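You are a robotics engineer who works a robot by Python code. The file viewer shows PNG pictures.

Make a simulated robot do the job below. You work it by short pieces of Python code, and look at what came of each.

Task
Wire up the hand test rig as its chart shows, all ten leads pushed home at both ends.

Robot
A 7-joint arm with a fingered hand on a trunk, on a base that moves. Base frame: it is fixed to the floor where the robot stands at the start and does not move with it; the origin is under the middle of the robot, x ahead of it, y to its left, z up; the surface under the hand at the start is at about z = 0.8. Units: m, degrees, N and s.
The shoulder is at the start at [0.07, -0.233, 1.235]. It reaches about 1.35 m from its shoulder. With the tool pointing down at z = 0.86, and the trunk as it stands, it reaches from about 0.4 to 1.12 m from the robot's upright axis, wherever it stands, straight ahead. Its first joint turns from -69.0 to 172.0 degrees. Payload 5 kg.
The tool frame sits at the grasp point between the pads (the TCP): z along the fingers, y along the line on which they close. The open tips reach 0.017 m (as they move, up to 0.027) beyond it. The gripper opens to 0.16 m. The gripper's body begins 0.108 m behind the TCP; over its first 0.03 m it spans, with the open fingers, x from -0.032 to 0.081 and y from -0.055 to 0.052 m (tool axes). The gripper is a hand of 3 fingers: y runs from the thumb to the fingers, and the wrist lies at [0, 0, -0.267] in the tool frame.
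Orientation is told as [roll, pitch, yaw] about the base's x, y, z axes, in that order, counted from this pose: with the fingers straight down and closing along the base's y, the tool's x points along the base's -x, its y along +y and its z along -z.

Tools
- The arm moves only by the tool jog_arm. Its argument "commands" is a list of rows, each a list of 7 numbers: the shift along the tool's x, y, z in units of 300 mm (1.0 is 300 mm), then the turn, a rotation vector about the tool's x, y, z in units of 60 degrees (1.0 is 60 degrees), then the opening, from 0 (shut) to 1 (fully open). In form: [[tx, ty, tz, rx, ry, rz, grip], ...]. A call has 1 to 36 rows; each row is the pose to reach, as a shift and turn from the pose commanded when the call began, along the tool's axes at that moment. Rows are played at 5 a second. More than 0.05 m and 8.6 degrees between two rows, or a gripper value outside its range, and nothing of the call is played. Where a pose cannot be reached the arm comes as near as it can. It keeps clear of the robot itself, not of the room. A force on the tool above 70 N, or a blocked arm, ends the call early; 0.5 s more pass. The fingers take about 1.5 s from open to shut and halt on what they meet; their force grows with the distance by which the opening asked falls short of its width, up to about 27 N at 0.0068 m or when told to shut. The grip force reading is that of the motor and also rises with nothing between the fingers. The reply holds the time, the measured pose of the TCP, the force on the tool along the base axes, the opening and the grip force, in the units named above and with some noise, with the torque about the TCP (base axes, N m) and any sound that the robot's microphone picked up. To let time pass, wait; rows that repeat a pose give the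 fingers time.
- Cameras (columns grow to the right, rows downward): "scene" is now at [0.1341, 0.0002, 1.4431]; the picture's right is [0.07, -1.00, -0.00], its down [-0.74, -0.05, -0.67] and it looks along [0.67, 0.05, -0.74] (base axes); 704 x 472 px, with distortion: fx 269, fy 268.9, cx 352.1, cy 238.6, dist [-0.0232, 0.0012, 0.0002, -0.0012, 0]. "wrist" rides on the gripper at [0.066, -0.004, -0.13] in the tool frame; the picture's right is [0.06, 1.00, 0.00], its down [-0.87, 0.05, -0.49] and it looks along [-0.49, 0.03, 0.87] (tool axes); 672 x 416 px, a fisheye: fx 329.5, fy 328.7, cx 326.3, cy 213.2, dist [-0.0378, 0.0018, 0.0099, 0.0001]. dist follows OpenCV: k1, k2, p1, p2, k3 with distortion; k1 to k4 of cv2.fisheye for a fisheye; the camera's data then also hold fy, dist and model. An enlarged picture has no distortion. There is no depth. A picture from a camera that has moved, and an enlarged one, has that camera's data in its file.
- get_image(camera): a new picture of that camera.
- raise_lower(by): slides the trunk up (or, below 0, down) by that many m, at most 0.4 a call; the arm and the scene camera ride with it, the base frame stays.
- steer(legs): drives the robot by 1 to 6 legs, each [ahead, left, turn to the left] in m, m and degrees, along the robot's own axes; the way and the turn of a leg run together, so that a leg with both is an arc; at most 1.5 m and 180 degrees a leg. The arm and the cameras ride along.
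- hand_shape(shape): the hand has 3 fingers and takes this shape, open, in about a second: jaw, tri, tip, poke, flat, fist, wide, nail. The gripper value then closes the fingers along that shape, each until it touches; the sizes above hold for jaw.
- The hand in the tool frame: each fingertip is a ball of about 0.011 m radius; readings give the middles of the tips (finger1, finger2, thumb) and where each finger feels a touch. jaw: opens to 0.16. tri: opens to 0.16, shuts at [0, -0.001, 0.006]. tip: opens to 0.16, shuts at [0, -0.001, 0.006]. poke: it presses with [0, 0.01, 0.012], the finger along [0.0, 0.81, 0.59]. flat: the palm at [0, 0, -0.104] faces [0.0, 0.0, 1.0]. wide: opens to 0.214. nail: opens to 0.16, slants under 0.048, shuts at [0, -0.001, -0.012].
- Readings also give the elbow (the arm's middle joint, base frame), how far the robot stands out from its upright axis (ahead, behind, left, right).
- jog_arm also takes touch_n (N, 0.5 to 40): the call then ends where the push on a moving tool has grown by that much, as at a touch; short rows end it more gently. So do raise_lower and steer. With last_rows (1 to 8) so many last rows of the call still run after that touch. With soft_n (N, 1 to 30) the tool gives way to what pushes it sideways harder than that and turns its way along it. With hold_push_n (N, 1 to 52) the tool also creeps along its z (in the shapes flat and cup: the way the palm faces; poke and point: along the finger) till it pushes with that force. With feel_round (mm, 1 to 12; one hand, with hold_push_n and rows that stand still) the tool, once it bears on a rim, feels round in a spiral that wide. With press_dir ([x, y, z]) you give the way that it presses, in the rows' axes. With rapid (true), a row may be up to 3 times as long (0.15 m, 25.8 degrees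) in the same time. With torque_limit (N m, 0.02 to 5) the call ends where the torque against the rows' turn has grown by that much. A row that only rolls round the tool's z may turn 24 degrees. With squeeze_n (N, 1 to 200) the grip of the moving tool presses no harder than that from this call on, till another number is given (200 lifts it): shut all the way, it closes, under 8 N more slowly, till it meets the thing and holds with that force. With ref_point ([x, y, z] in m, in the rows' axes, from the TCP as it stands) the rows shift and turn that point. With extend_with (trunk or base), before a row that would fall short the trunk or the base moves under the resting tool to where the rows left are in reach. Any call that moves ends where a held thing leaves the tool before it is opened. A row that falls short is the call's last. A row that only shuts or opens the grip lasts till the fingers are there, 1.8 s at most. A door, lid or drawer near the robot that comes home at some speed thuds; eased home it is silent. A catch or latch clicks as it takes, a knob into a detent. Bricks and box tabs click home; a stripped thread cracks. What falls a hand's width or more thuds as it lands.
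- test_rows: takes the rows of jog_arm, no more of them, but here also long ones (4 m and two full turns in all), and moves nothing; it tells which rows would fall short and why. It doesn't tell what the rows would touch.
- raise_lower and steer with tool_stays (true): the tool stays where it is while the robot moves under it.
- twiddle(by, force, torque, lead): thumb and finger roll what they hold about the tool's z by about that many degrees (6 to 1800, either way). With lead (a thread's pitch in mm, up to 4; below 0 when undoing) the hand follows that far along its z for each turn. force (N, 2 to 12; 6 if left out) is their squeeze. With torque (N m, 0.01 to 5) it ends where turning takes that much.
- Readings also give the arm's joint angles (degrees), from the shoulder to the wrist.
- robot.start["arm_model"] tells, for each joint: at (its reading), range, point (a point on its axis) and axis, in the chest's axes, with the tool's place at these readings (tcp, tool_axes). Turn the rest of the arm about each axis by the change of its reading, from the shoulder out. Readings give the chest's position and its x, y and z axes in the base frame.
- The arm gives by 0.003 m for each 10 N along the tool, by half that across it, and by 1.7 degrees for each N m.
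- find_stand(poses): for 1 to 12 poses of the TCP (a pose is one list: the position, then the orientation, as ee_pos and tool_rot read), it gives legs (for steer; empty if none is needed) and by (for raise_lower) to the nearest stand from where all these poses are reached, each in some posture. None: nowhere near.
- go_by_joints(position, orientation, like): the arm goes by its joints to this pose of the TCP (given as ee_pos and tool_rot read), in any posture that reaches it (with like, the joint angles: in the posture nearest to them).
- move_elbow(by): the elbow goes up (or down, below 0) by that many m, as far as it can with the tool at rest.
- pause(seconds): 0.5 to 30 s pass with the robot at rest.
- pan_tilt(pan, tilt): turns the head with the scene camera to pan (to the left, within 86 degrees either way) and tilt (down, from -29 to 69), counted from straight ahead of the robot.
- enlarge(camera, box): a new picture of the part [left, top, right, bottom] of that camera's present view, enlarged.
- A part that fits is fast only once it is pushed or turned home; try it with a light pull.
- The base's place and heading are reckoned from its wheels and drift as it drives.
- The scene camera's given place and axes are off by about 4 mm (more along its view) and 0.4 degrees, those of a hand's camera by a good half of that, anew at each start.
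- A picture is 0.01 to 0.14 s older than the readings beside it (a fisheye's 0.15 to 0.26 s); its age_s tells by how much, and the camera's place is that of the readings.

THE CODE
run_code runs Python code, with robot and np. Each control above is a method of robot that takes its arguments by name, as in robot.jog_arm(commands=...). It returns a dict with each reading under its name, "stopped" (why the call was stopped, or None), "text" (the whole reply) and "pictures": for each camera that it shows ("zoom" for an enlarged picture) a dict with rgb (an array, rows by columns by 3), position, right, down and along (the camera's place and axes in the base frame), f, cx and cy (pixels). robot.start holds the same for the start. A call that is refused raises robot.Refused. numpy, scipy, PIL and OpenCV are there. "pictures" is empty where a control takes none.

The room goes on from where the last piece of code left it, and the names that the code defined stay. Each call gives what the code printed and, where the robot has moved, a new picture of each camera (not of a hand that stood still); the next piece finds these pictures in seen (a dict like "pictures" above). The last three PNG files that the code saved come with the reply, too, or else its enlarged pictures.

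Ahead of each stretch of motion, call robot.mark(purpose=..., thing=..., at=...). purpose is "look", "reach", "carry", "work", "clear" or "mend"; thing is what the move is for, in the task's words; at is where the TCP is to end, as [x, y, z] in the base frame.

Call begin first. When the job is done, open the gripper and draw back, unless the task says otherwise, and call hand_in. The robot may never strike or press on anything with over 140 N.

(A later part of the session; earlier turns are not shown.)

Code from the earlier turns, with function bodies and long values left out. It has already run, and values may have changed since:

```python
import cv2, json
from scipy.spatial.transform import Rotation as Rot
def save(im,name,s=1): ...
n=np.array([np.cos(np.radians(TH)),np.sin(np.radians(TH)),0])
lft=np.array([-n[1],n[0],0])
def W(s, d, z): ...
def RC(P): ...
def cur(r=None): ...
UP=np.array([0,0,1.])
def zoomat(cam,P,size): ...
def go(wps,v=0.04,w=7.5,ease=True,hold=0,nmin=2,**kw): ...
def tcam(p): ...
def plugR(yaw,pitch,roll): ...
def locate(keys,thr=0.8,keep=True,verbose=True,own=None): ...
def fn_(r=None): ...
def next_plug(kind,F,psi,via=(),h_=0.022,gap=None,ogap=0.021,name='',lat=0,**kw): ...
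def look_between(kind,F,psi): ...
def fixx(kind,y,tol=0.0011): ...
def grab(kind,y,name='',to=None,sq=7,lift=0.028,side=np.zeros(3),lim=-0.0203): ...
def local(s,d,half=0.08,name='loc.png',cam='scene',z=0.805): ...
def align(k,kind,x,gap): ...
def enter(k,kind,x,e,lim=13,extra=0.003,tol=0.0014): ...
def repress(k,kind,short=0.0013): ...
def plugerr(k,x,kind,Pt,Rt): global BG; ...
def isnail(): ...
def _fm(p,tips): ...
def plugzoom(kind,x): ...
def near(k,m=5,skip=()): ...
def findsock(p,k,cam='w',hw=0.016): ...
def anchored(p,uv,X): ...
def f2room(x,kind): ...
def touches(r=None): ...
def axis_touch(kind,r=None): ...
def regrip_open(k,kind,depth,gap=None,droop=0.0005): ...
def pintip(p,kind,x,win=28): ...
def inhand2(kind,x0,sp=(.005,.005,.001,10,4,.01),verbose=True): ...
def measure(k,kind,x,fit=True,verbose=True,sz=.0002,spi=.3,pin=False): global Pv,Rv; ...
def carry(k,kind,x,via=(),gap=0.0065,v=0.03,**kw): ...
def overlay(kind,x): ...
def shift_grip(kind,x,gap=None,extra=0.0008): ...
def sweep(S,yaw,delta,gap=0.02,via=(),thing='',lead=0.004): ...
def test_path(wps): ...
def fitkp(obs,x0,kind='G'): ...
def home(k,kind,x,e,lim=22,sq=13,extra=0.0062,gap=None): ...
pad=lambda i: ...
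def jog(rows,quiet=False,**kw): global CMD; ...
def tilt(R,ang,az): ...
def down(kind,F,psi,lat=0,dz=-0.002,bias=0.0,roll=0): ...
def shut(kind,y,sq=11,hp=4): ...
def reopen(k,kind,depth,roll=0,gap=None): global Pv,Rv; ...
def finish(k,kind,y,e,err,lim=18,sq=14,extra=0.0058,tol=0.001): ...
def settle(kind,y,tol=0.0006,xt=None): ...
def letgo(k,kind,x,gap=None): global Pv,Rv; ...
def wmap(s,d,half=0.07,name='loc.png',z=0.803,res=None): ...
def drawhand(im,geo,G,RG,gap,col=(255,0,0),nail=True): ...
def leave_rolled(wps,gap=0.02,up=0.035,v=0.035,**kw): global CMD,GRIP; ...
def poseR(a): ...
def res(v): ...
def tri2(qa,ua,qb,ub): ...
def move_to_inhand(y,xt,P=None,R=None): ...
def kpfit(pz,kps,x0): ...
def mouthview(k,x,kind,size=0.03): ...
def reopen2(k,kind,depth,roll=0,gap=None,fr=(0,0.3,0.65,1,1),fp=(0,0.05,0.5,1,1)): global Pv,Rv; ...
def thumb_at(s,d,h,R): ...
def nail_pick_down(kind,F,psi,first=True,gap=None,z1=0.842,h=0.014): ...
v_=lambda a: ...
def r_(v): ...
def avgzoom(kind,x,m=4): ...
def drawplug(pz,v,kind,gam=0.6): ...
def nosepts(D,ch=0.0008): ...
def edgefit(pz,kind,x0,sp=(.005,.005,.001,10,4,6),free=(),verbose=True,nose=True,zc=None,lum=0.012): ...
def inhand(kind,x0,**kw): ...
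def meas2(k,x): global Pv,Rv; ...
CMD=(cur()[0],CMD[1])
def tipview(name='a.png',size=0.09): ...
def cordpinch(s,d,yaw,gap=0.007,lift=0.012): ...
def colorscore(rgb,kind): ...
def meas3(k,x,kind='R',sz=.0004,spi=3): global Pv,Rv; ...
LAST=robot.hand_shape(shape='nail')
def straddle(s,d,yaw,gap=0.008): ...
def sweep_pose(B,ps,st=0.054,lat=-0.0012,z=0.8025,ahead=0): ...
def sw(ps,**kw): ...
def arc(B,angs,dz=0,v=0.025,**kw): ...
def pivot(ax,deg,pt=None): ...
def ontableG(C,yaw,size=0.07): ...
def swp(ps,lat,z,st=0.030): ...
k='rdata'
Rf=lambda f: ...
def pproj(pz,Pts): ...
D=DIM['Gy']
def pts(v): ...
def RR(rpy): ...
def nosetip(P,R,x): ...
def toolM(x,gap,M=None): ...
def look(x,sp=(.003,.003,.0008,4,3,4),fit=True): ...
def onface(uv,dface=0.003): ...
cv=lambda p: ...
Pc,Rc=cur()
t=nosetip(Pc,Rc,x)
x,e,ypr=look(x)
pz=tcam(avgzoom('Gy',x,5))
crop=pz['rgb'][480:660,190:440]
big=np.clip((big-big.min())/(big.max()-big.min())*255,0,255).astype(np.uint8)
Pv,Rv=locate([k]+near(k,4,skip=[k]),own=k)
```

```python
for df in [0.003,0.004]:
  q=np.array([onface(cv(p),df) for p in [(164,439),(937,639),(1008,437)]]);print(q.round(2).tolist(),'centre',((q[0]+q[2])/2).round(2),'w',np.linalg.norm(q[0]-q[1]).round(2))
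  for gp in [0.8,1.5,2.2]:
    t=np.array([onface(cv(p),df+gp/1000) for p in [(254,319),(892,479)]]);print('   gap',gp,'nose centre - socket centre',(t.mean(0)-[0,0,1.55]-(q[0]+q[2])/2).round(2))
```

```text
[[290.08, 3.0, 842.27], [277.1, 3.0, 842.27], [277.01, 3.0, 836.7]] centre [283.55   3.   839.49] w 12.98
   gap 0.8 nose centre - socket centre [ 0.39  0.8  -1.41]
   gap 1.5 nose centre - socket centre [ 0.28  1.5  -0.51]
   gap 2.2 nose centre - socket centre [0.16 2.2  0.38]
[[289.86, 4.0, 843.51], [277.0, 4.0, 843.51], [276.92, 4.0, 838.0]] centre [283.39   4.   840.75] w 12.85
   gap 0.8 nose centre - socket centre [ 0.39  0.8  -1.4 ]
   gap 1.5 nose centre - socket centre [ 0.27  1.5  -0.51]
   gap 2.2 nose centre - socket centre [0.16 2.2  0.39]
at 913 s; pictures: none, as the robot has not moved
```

```python
robot.mark(purpose='work',thing='grey plug into socket PAD READER DATA',at=list(CMD[0]+n*0.009))
P0=CMD[0]+lft*0.0003+UP*0.0005+n*0.0006;Ps=CMD[0].copy()
go([(P0,CMD[1],None,0.005),(P0+n*0.007,CMD[1],None,0.004)],v=0.004,ease=False,touch_n=3.0,nmin=1)
print('advanced',(CMD[0]-Ps)@n)
NOSE=False
x,e,ypr=look(x)
```

```text
t 914.0 rig [0.2849 0.0356 0.8402] rpy [-12.4, 1.1, 22.1] F(s,-d,z) [-0.8 -0.1 -0.8] T [-0.03, 0.02, 0.0] gap 0.0057 gf 8.6 q [98, 17, -123, 93, -71, 2, 70] stop stopped in row 2: the force on the tool changed by as much as was asked; the commanded pose now lies on the row's line, as far along as the tool got
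    fingertips: [[0.0154, 0.0082, -0.0127], [-0.0149, 0.0159, -0.0112], [0.0006, -0.0161, -0.0129]]
    touch: [-, [-0.0115, 0.0089, -0.0029], [-0.007, -0.0079, -0.0017]]
    joints allow a turn about the tool's z of: [100.0, -250.0]
    stopped in row 2: the force on the tool changed by as much as was asked; the commanded pose now lies on the row's line, as far along as the tool got
    meas-cmd mm (s,d,z) [ 0.5  0.1 -0.4] rot [-0.3   0.02 -0.03]
advanced 0.003352412104290238
edge fit F mm [-25.45  -0.14  -2.3 ] ypr [ 1.2 -2.  11.5] sd [0.42 0.21 0.49 1.12 2.91 3.22] n 41 0 med px 0.59 {}
nose - mouth (s,d,z) mm [-3.97 -1.46 -0.33] ypr [ 6.4 -0.5 -0.8]
at 914 s; pictures: scene, wrist, a.png
```

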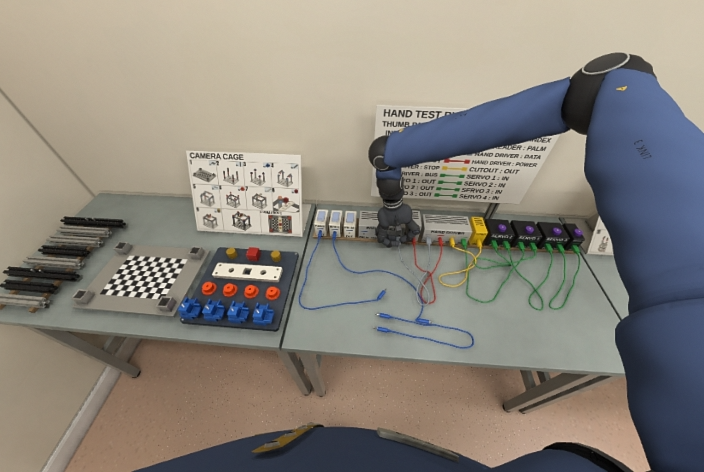

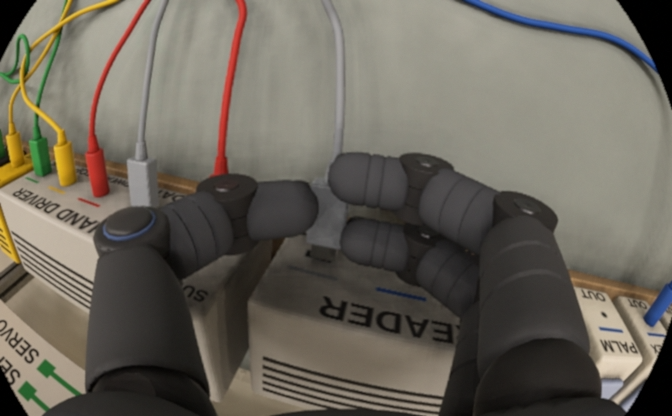

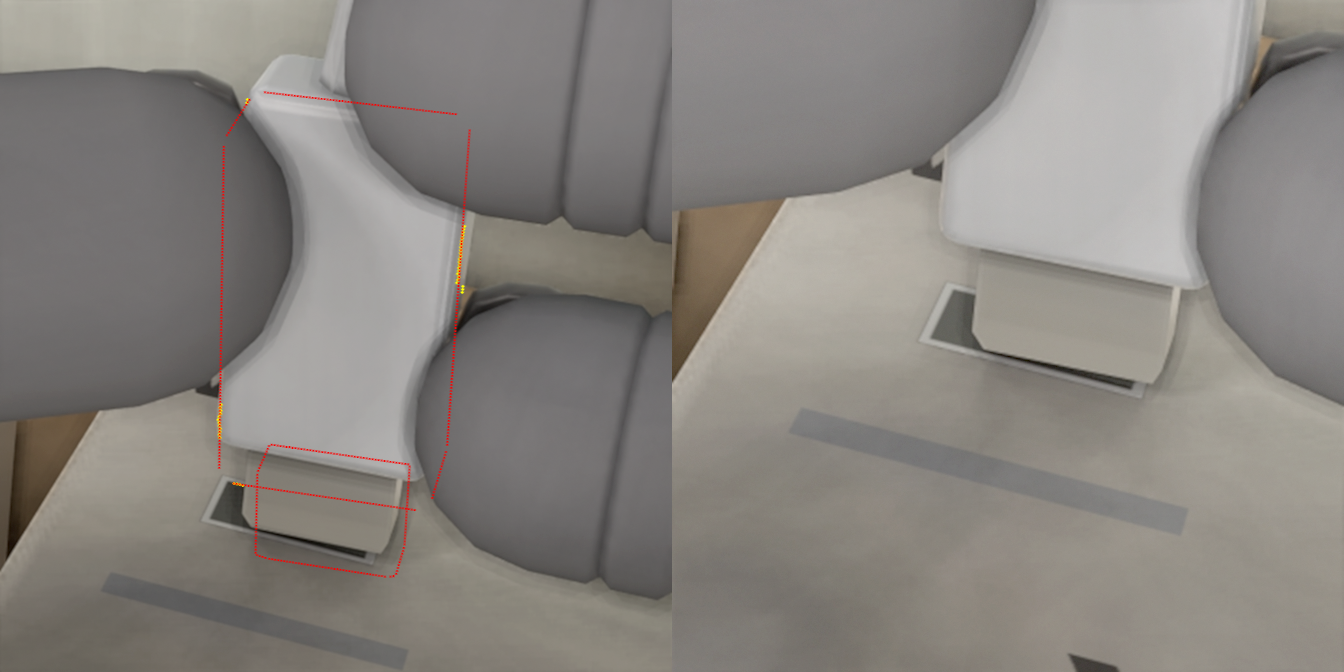

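```python
x=np.array([-.0222,-.0008,-.001,-3.5,-1,9])
pz=tcam(avgzoom('Gy',x,5))
crop=pz['rgb'][480:660,190:440]
big=cv2.resize(crop,None,fx=5,fy=5,interpolation=cv2.INTER_CUBIC).astype(float);big=np.clip((big-big.min())/(big.max()-big.min())*255,0,255).astype(np.uint8)
save(big,'a.png');print(pz['age_s'])
```

```text
0.189
at 914 s; pictures: a.png
```

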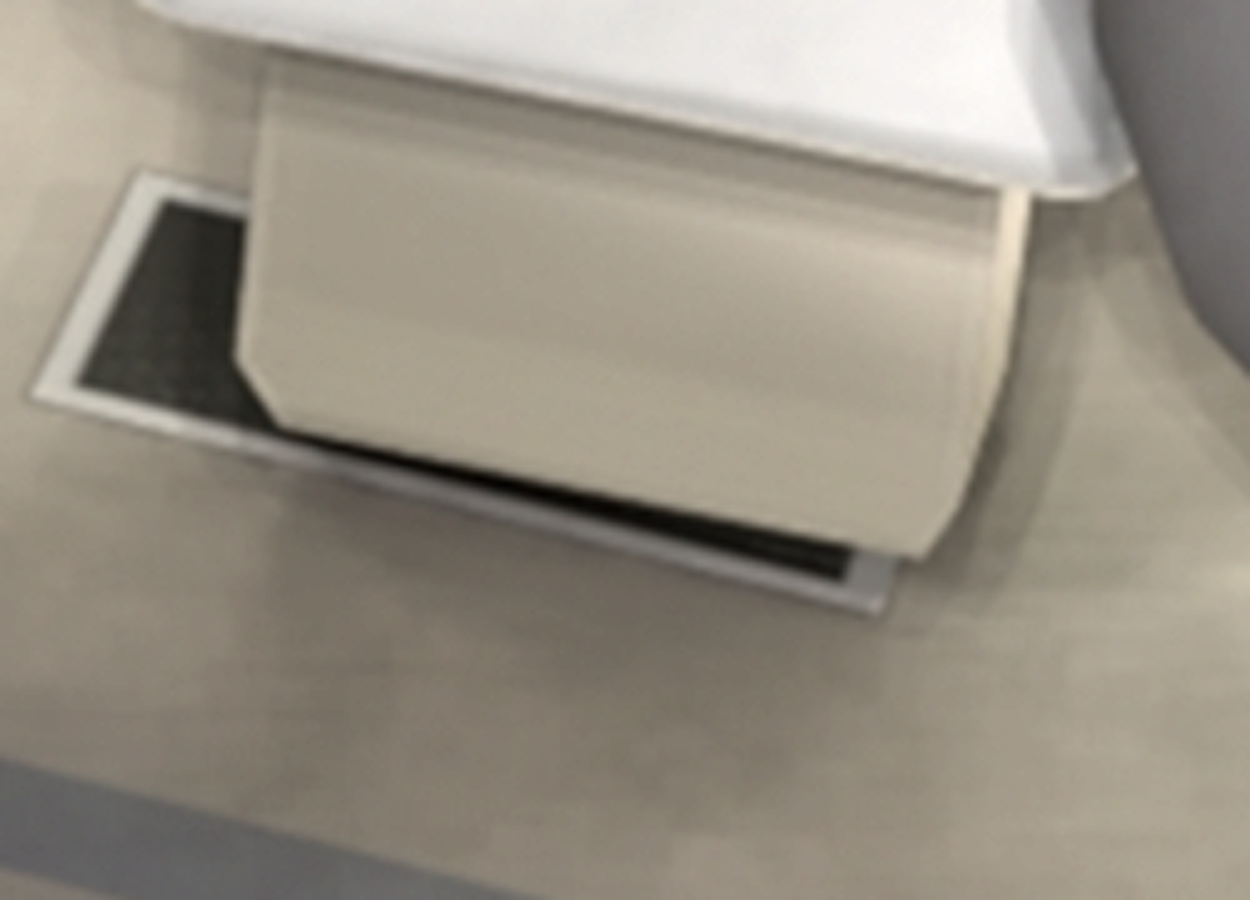

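```python
df=0.003
q=np.array([onface(cv(p),df) for p in [(77,383),(845,582),(163,203)]]);print(q.round(2).tolist(),'centre',((q[1]+q[2])/2).round(2),'w',np.linalg.norm(q[0]-q[1]).round(2))
for gp in [0,0.4]:
    t=np.array([onface(cv(p),df+gp/1000) for p in [(282,427),(925,560)]]);print('   gap',gp,t.round(2).tolist(),'nose centre - socket centre',(t.mean(0)-[0,0,1.55]-(q[1]+q[2])/2).round(2))
print(RC(cur()[0]),RC(CMD[0]))
```

```text
[[291.56, 3.0, 842.81], [278.56, 3.0, 842.87], [291.57, 3.0, 837.45]] centre [285.07   3.   840.16] w 13.01
   gap 0 [[288.13, 3.0, 842.59], [277.44, 3.0, 841.78]] nose centre - socket centre [-2.28 -0.    0.48]
   gap 0.4 [[288.04, 3.4, 843.11], [277.4, 3.4, 842.31]] nose centre - socket centre [-2.35  0.4   1.  ]
[0.2849 0.0356 0.8402] [0.2844 0.0355 0.8406]
at 914 s; pictures: none, as the robot has not moved
```

```python
tip=x[:3]+plugR(*x[3:6])[:,0]*D['nL']
Q=Rot.from_rotvec(n*np.radians(4.5)).as_matrix()
pt=CMD[0]+CMD[1]@tip
R1=Q@CMD[1];P1=pt-R1@tip-lft*0.0023-UP*0.0005-n*0.0005
go([(P1,R1,None,0.006),(P1+n*0.006,R1,None,0.004)],v=0.005,w=5,ease=False,touch_n=2.5)
print('advanced',(CMD[0]-P1)@n)
pz=tcam(avgzoom('Gy',x,5))
crop=pz['rgb'][480:660,190:440]
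big=cv2.resize(crop,None,fx=5,fy=5,interpolation=cv2.INTER_CUBIC).astype(float);big=np.clip((big-big.min())/(big.max()-big.min())*255,0,255).astype(np.uint8)
save(big,'b.png');save(drawplug(pz,x,'Gy'),'a.png')
```

```text
t 915.4 rig [0.2867 0.0328 0.8393] rpy [-7.7, 0.5, 22.2] F(s,-d,z) [-1.1  0.3 -0.8] T [-0.01, 0.01, 0.02] gap 0.0053 gf 9.1 q [98, 21, -121, 94, -68, 2, 68] stop stopped in row 3: the force on the tool changed by as much as was asked; the commanded pose now lies on the row's line, as far along as the tool got
    fingertips: [[0.0159, 0.0083, -0.0149], [-0.0143, 0.0166, -0.0112], [0.0002, -0.0155, -0.0131]]
    touch: [-, [-0.0109, 0.0086, -0.003], [-0.0068, -0.0069, -0.0019]]
    joints allow a turn about the tool's z of: [110.0, -250.0]
    stopped in row 3: the force on the tool changed by as much as was asked; the commanded pose now lies on the row's line, as far along as the tool got
    meas-cmd mm (s,d,z) [ 0.1  0.  -0.7] rot [-0.02 -0.1   0.01]
advanced 0.0032285419642455408
at 915 s; pictures: scene, wrist, b.png, a.png
```

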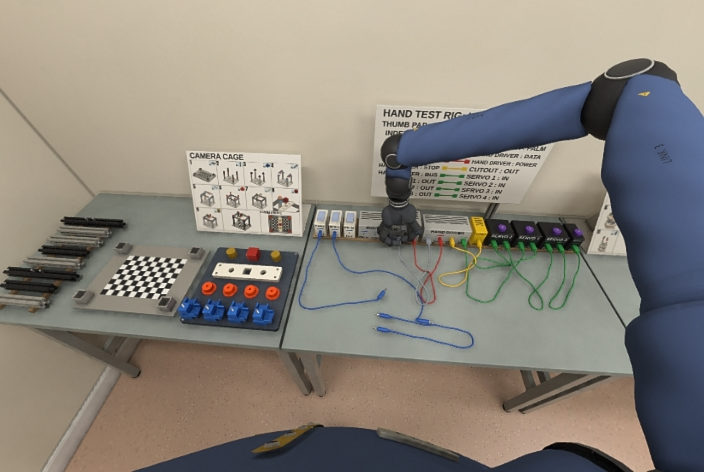

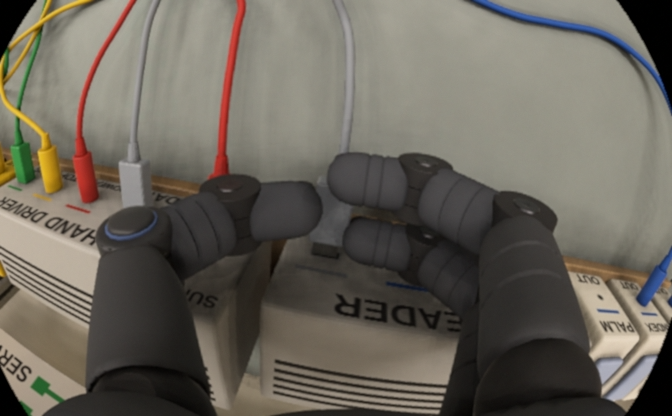

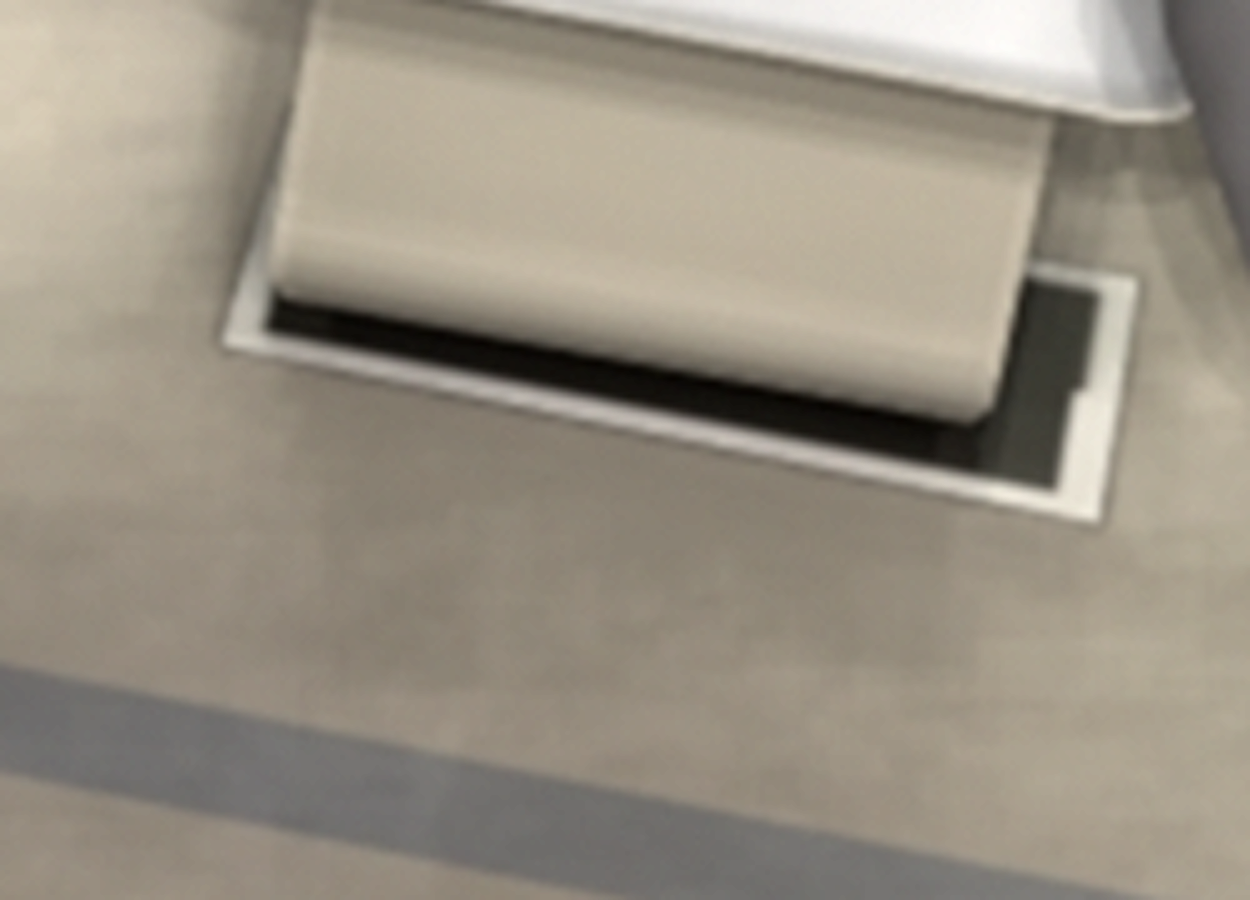

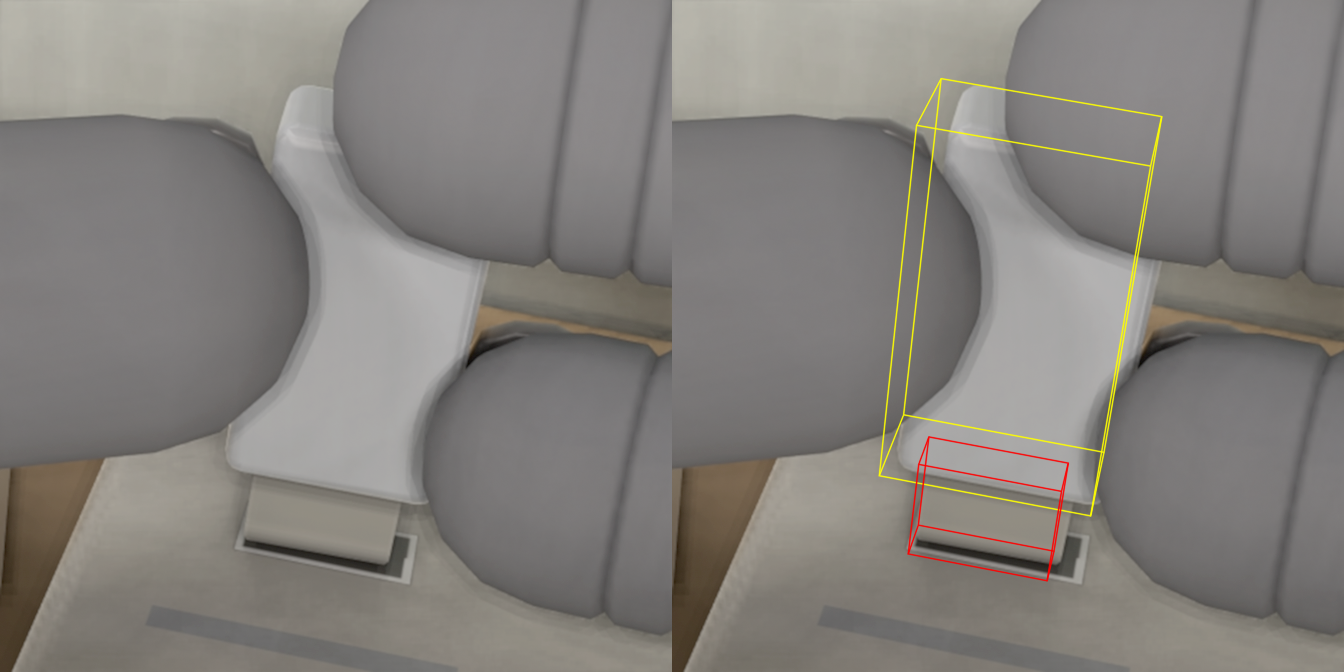

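```python
x=np.array([-.0208,0.0002,-.0002,-5.5,3,6])
tip=x[:3]+plugR(*x[3:6])[:,0]*D['nL']
Q=(Rot.from_rotvec(n*np.radians(2.0))*Rot.from_rotvec(lft*np.radians(-2.0))).as_matrix()
pt=CMD[0]+CMD[1]@tip
R1=Q@CMD[1];P1=pt-R1@tip+lft*0.0005+UP*0.0006+n*0.0002
go([(P1,R1,None,0.006),(P1+n*0.0042,R1,None,0.004)],v=0.005,w=5,ease=False,touch_n=2.8,nmin=1)
print('advanced',(CMD[0]-P1)@n)
def crop5(x):
    global pz
    pz=tcam(avgzoom('Gy',x,5))
    crop=pz['rgb'][460:640,190:440]
    big=cv2.resize(crop,None,fx=5,fy=5,interpolation=cv2.INTER_CUBIC).astype(float);big=np.clip((big-big.min())/(big.max()-big.min())*255,0,255).astype(np.uint8)
    save(big,'b.png');save(drawplug(pz,x,'Gy'),'a.png')
crop5(x)
```

```text
t 916.5 rig [0.2886 0.0302 0.8398] rpy [-6.1, -1.4, 22.2] F(s,-d,z) [-0.5  0.1 -0.3] T [-0.01, -0.01, 0.01] gap 0.0046 gf 9.4 q [98, 22, -121, 96, -67, 0, 68] stop stopped in row 2: the force on the tool changed by as much as was asked; the commanded pose now lies on the row's line, as far along as the tool got
    fingertips: [[0.0153, 0.0074, -0.014], [-0.0148, 0.0161, -0.0107], [0.0002, -0.0155, -0.0131]]
    touch: [[0.0089, -0.0014, -0.0039], [-0.0109, 0.0085, -0.0033], [-0.0063, -0.0077, -0.0015]]
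    joints allow a turn about the tool's z of: [110.0, -250.0]
    stopped in row 2: the force on the tool changed by as much as was asked; the commanded pose now lies on the row's line, as far along as the tool got
    meas-cmd mm (s,d,z) [2.6 0.1 0.3] rot [-0.33  0.06  0.05]
advanced 0.0024743574492427428
at 916 s; pictures: scene, wrist, b.png, a.png
```

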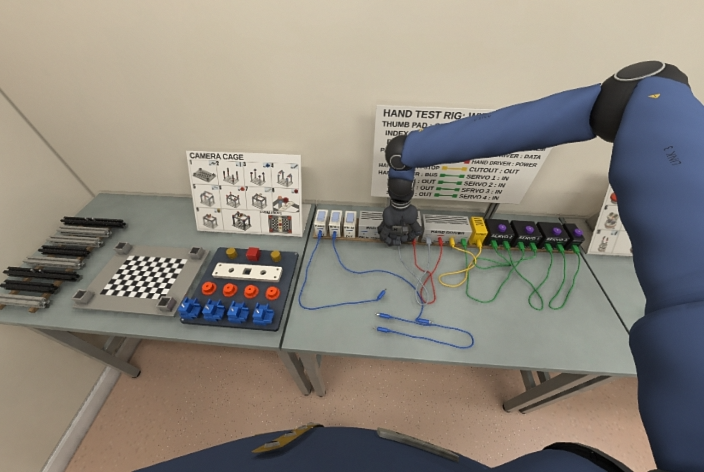

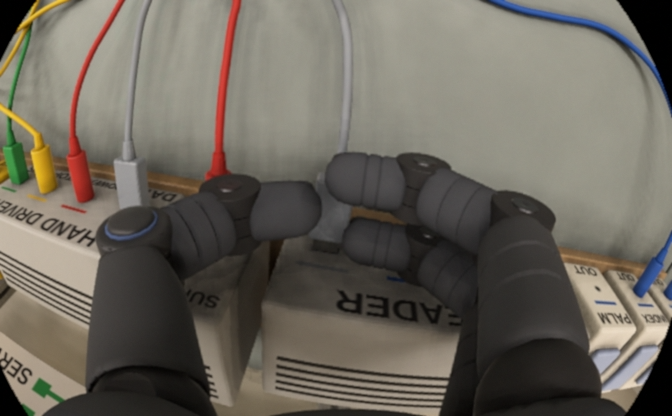

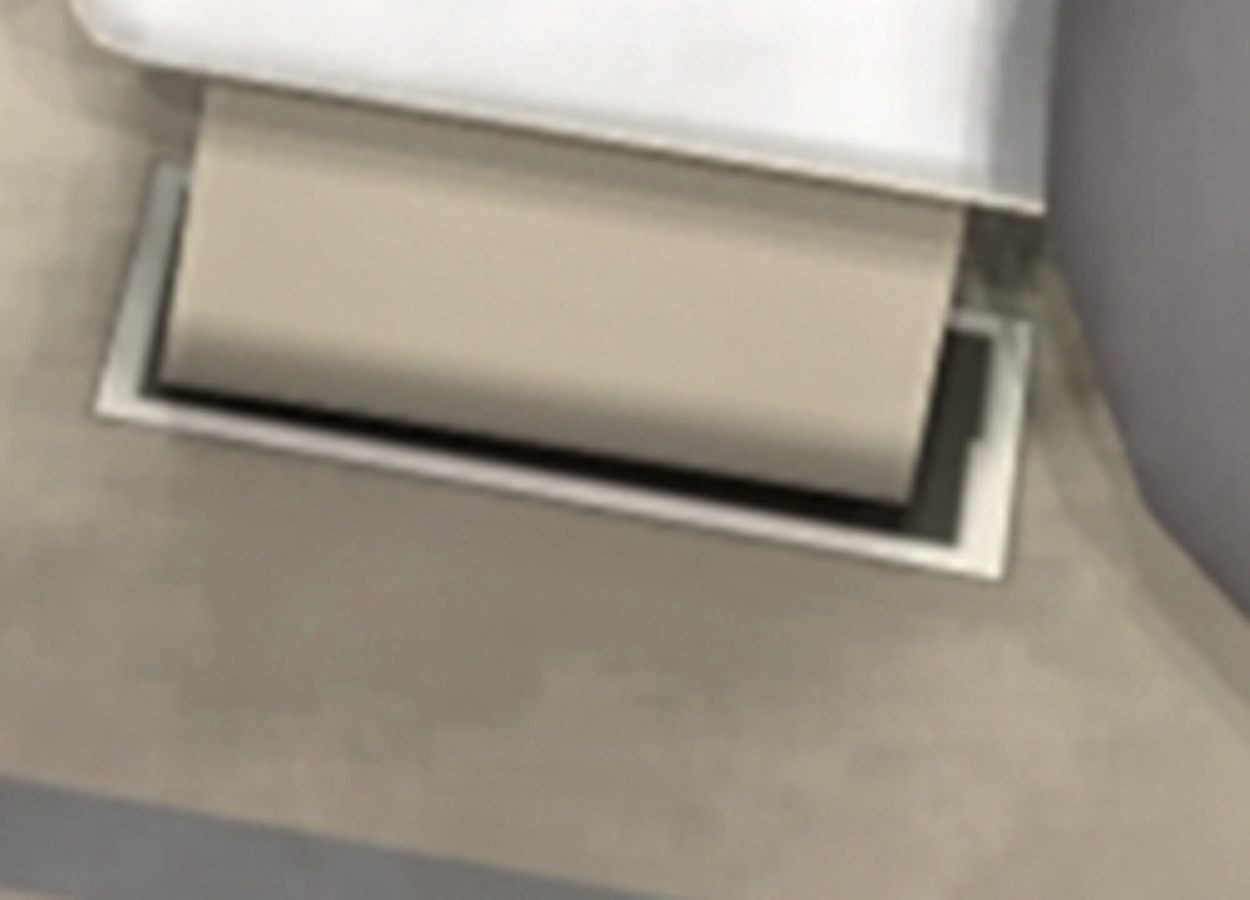

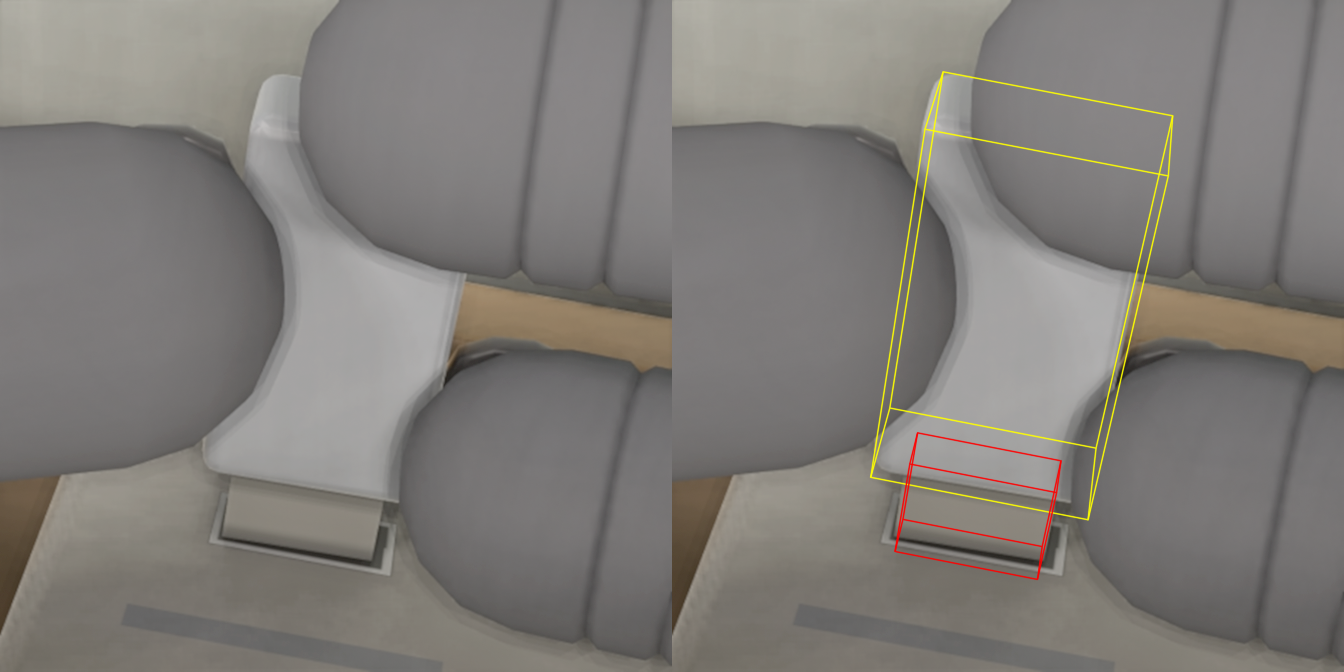

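```python
Ps=CMD[0].copy()
go([(CMD[0]+n*0.0035+lft*0.0003,CMD[1],None)],v=0.004,ease=False,touch_n=6,squeeze_n=11,hold=1)
print('advanced',(CMD[0]-Ps)@n)
crop5(x)
```

```text
t 917.2 rig [0.2874 0.0292 0.8395] rpy [-6.1, -1.4, 22.1] F(s,-d,z) [ 0.8 -6.2  1.5] T [-0.01, -0.03, -0.01] gap 0.0036 gf 11.2 q [97, 22, -121, 95, -67, 0, 68] stop None
    fingertips: [[0.0156, 0.0063, -0.0139], [-0.0148, 0.0161, -0.0107], [0.0002, -0.0155, -0.0131]]
    touch: [[0.0093, -0.0026, -0.004], [-0.0098, 0.0091, -0.002], [-0.0073, -0.0075, -0.001]]
    joints allow a turn about the tool's z of: [110.0, -250.0]
    meas-cmd mm (s,d,z) [ 1.7  2.6 -0. ] rot [-0.33  0.06 -0.05]
advanced 0.0034999999999999424
at 917 s; pictures: scene, wrist, b.png, a.png
```

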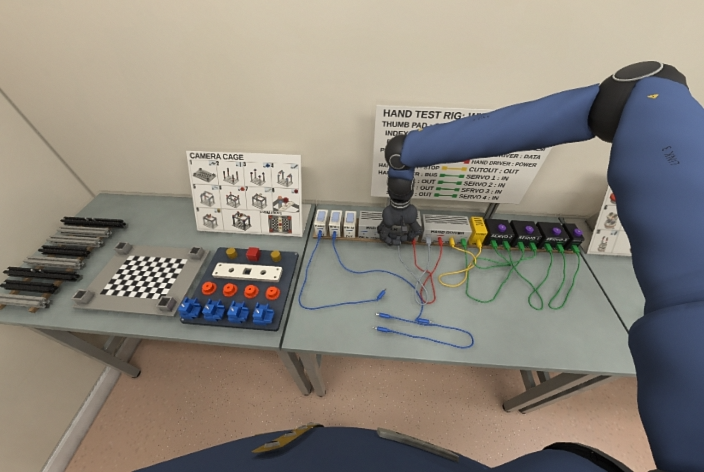

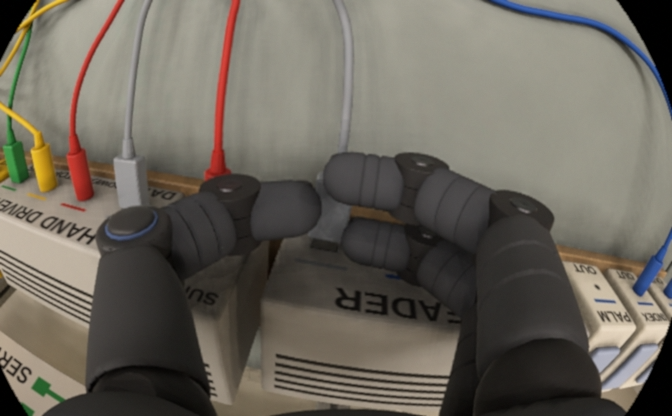

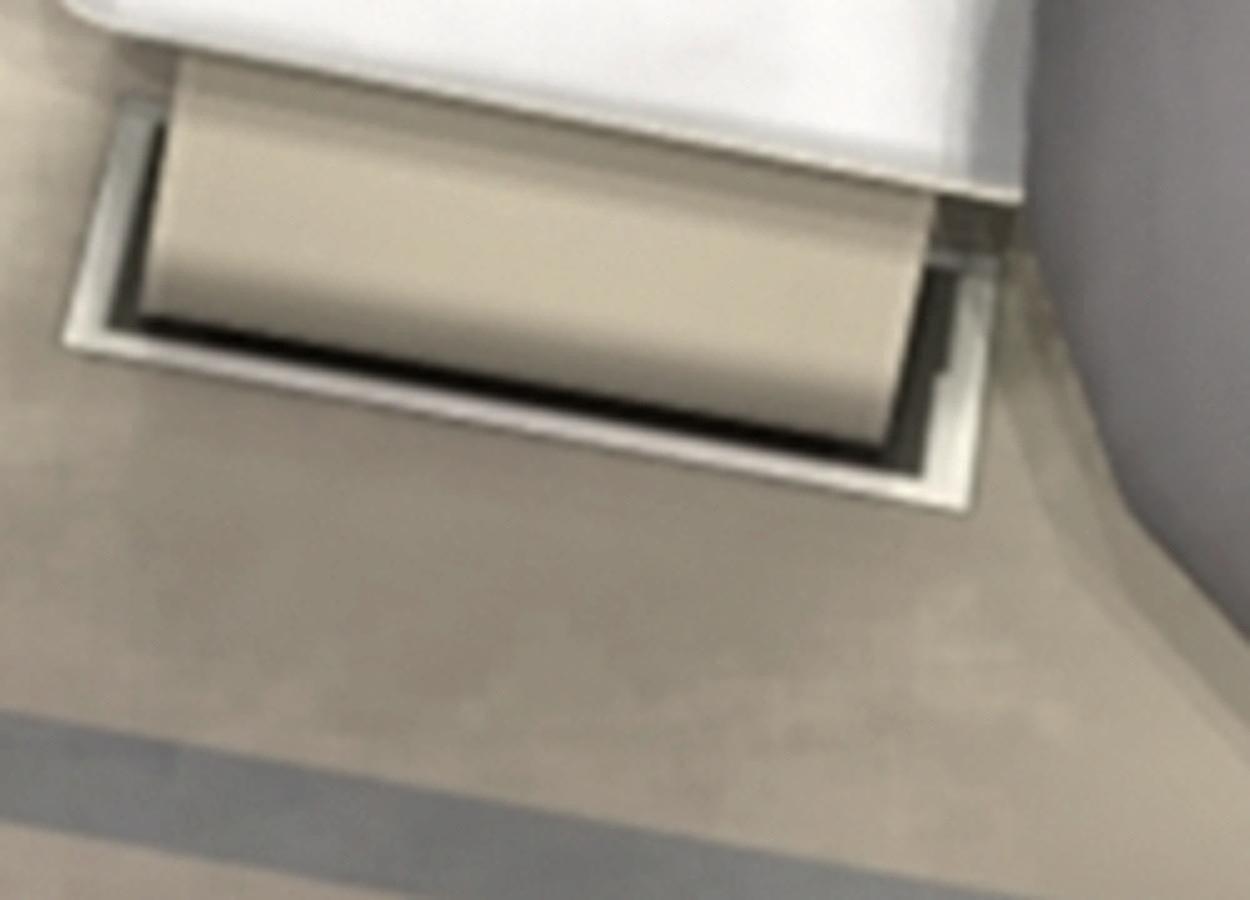

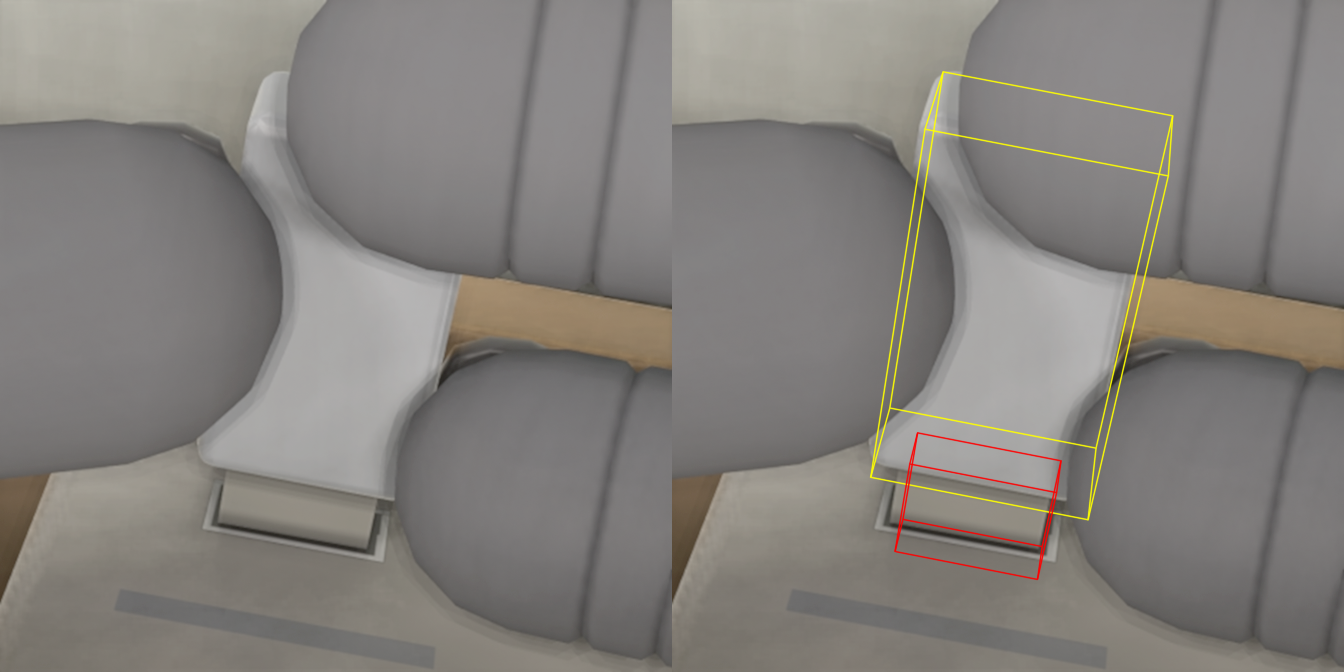

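```python
x0=np.array([-.0198,0.0002,0.0002,-5.5,4,6])
pz=tcam(avgzoom('Gy',x0,5))
y,im=edgefit(pz,'Gy',x0,sp=(.003,.003,.001,4,5,5),nose=False,lum=0.015)
y,im=edgefit(pz,'Gy',y,sp=(.003,.003,.001,4,5,5),nose=False,lum=0.015)
Pv,Rv=locate([k]+near(k,4,skip=[k]),own=k);plugerr(k,y,'Gy',Pv,Rv)
save(np.hstack([im,drawplug(pz,y,'Gy')[:,672:]]),'a.png')
z=zoomat('scene',W(0.288,0.02,0.84),0.12);save(z['rgb'],'b.png')
```

```text
edge fit F mm [-20.23  -0.21   0.2 ] ypr [-5.4  3.2  6.1] sd [0.66 0.44 0.92 0.85 2.96 1.94] n 33 0 med px 0.04 {}
edge fit F mm [-20.28  -0.18   0.23] ypr [-5.3  2.9  6.2] sd [0.65 0.44 0.92 0.85 2.86 1.96] n 33 0 med px 0.02 {}
  seen bar:rdata bar:power palm bar:stop | shift [ 1.8 -0.5 -0.6] res 0.5
nose tip off socket (s,gap,z) mm [-0.25 -1.07  1.15] plug ypr [-0.6  1.   0.3] | body gap if level with socket 6.72
at 917 s; pictures: a.png, b.png
```

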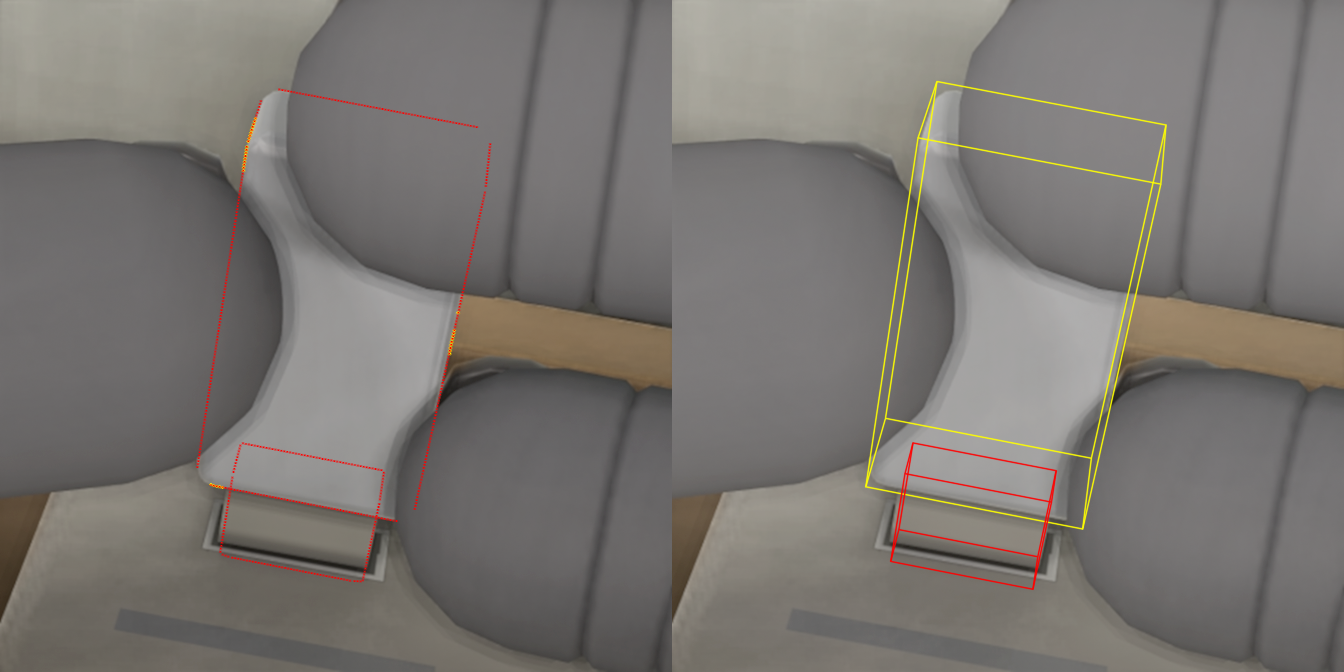

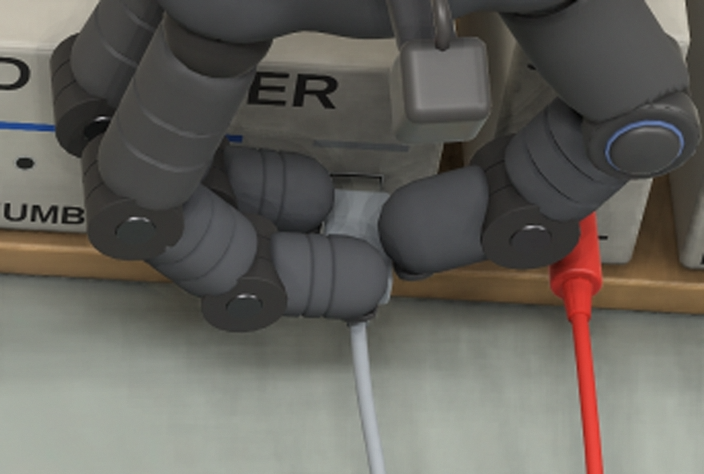

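```python
x=y.copy();Ps=CMD[0].copy()
go([(CMD[0]+n*0.004,CMD[1],None)],v=0.005,ease=False,touch_n=7,squeeze_n=13,hold=2)
print('advanced',(CMD[0]-Ps)@n)
crop5(x)
```

```text
t 918.2 rig [0.2863 0.0278 0.8408] rpy [-6.1, -1.3, 22.1] F(s,-d,z) [  2.1 -10.2   2. ] T [0.04, -0.07, 0.02] gap 0.0039 gf 12.8 q [97, 22, -121, 95, -67, 1, 67] stop None
    mean force: [-9.96, -4.04, 1.34]
    fingertips: [[0.0156, 0.0063, -0.0139], [-0.0148, 0.0161, -0.0107], [0.0002, -0.0155, -0.0131]]
    touch: [[0.0086, -0.0016, -0.0035], [-0.0096, 0.0091, -0.0018], [-0.007, -0.0086, -0.0023]]
    joints allow a turn about the tool's z of: [110.0, -250.0]
    meas-cmd mm (s,d,z) [0.6 5.2 1.3] rot [-0.36  0.16 -0.05]
advanced 0.00399999999999995
at 918 s; pictures: scene, wrist, b.png, a.png
```

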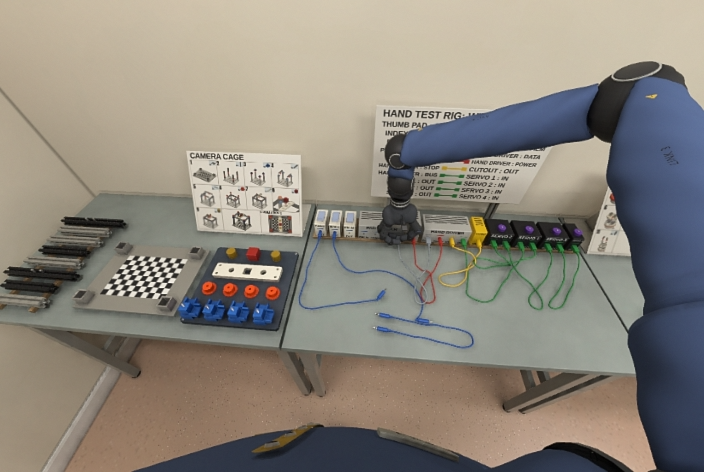

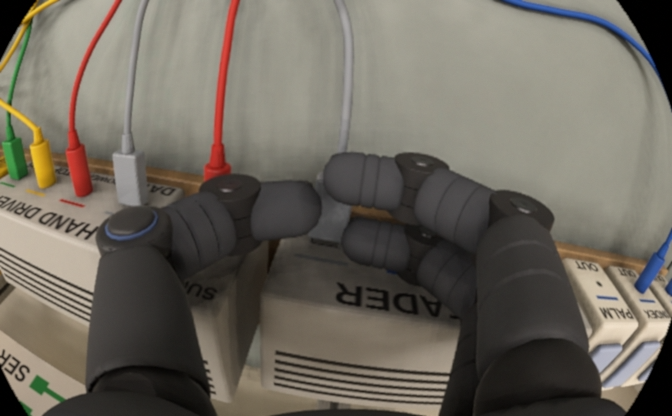

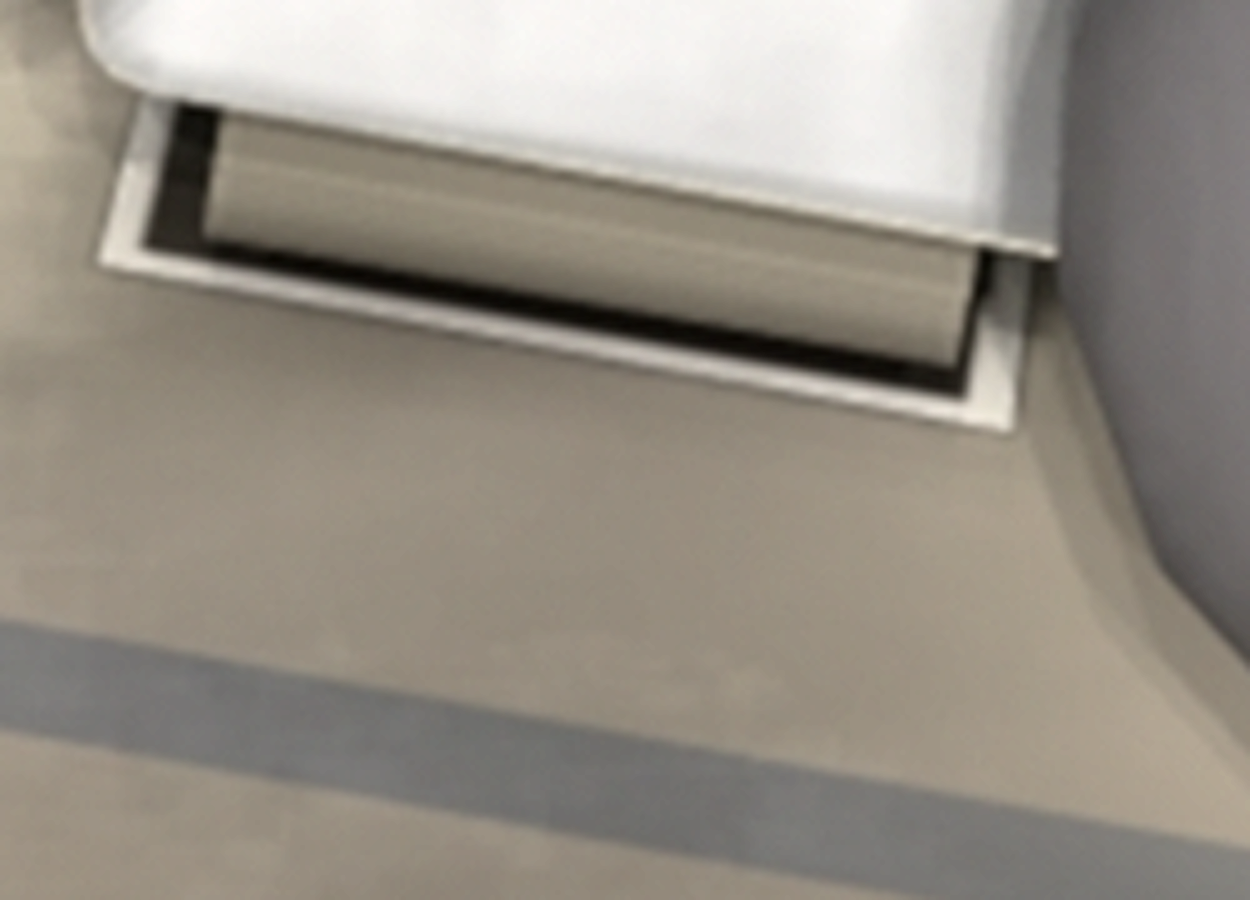

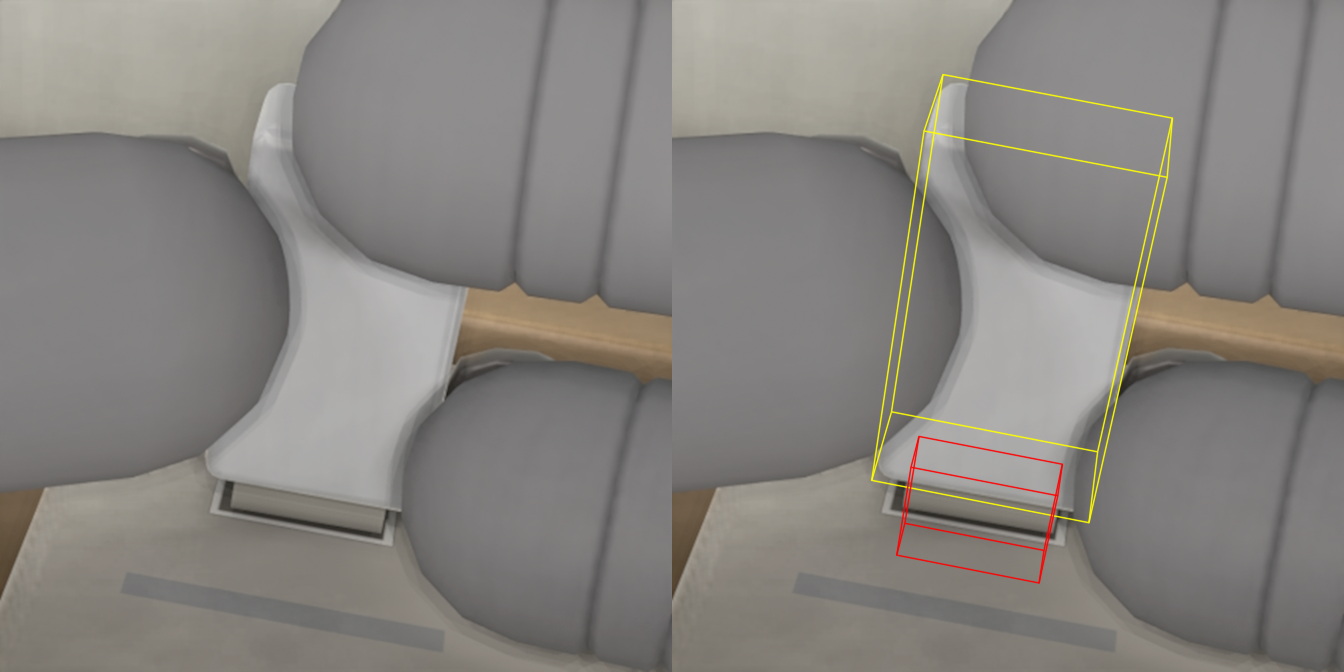

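```python
Ps=CMD[0].copy()
go([(CMD[0]+n*0.003-lft*0.0006,CMD[1],None)],v=0.005,ease=False,touch_n=6,squeeze_n=15,hold=2)
print('advanced',(CMD[0]-Ps)@n);print(LAST['text'][-300:])
crop5(x)
```

```text
t 919.2 rig [0.2866 0.0259 0.8397] rpy [-6.1, -1.4, 22.1] F(s,-d,z) [ 1.4 -9.6  2.5] T [-0.01, -0.07, -0.01] gap 0.0027 gf 15.5 q [97, 22, -121, 95, -67, 1, 67] stop None
    mean force: [-8.72, -3.88, 2.45]
    fingertips: [[0.0146, 0.0062, -0.012], [-0.0148, 0.0161, -0.0107], [0.0003, -0.0151, -0.0119]]
    touch: [[0.0095, -0.0019, -0.0036], [-0.0113, 0.0104, -0.0029], [-0.0065, -0.0081, -0.0004]]
    joints allow a turn about the tool's z of: [110.0, -250.0]
    meas-cmd mm (s,d,z) [0.4 6.3 0.2] rot [-0.33  0.06 -0.05]
advanced 0.0030000000000000382
[110.0, -250.0]
trunk travel left (down, up): [-0.742, 0.198]
robot x, y, heading: [0.0135, 0.1117, 17.9]
stands out: [0.837, 0.28, 0.28, 0.513]
chest position: [0.0226, 0.1077, 1.3512]
chest axes: [[0.9527, 0.304, -0.0043], [-0.304, 0.9527, 0.003], [0.005, -0.0015, 1.0]]
head pan, tilt: [4.3, 47.8]
at 919 s; pictures: scene, wrist, b.png, a.png
```

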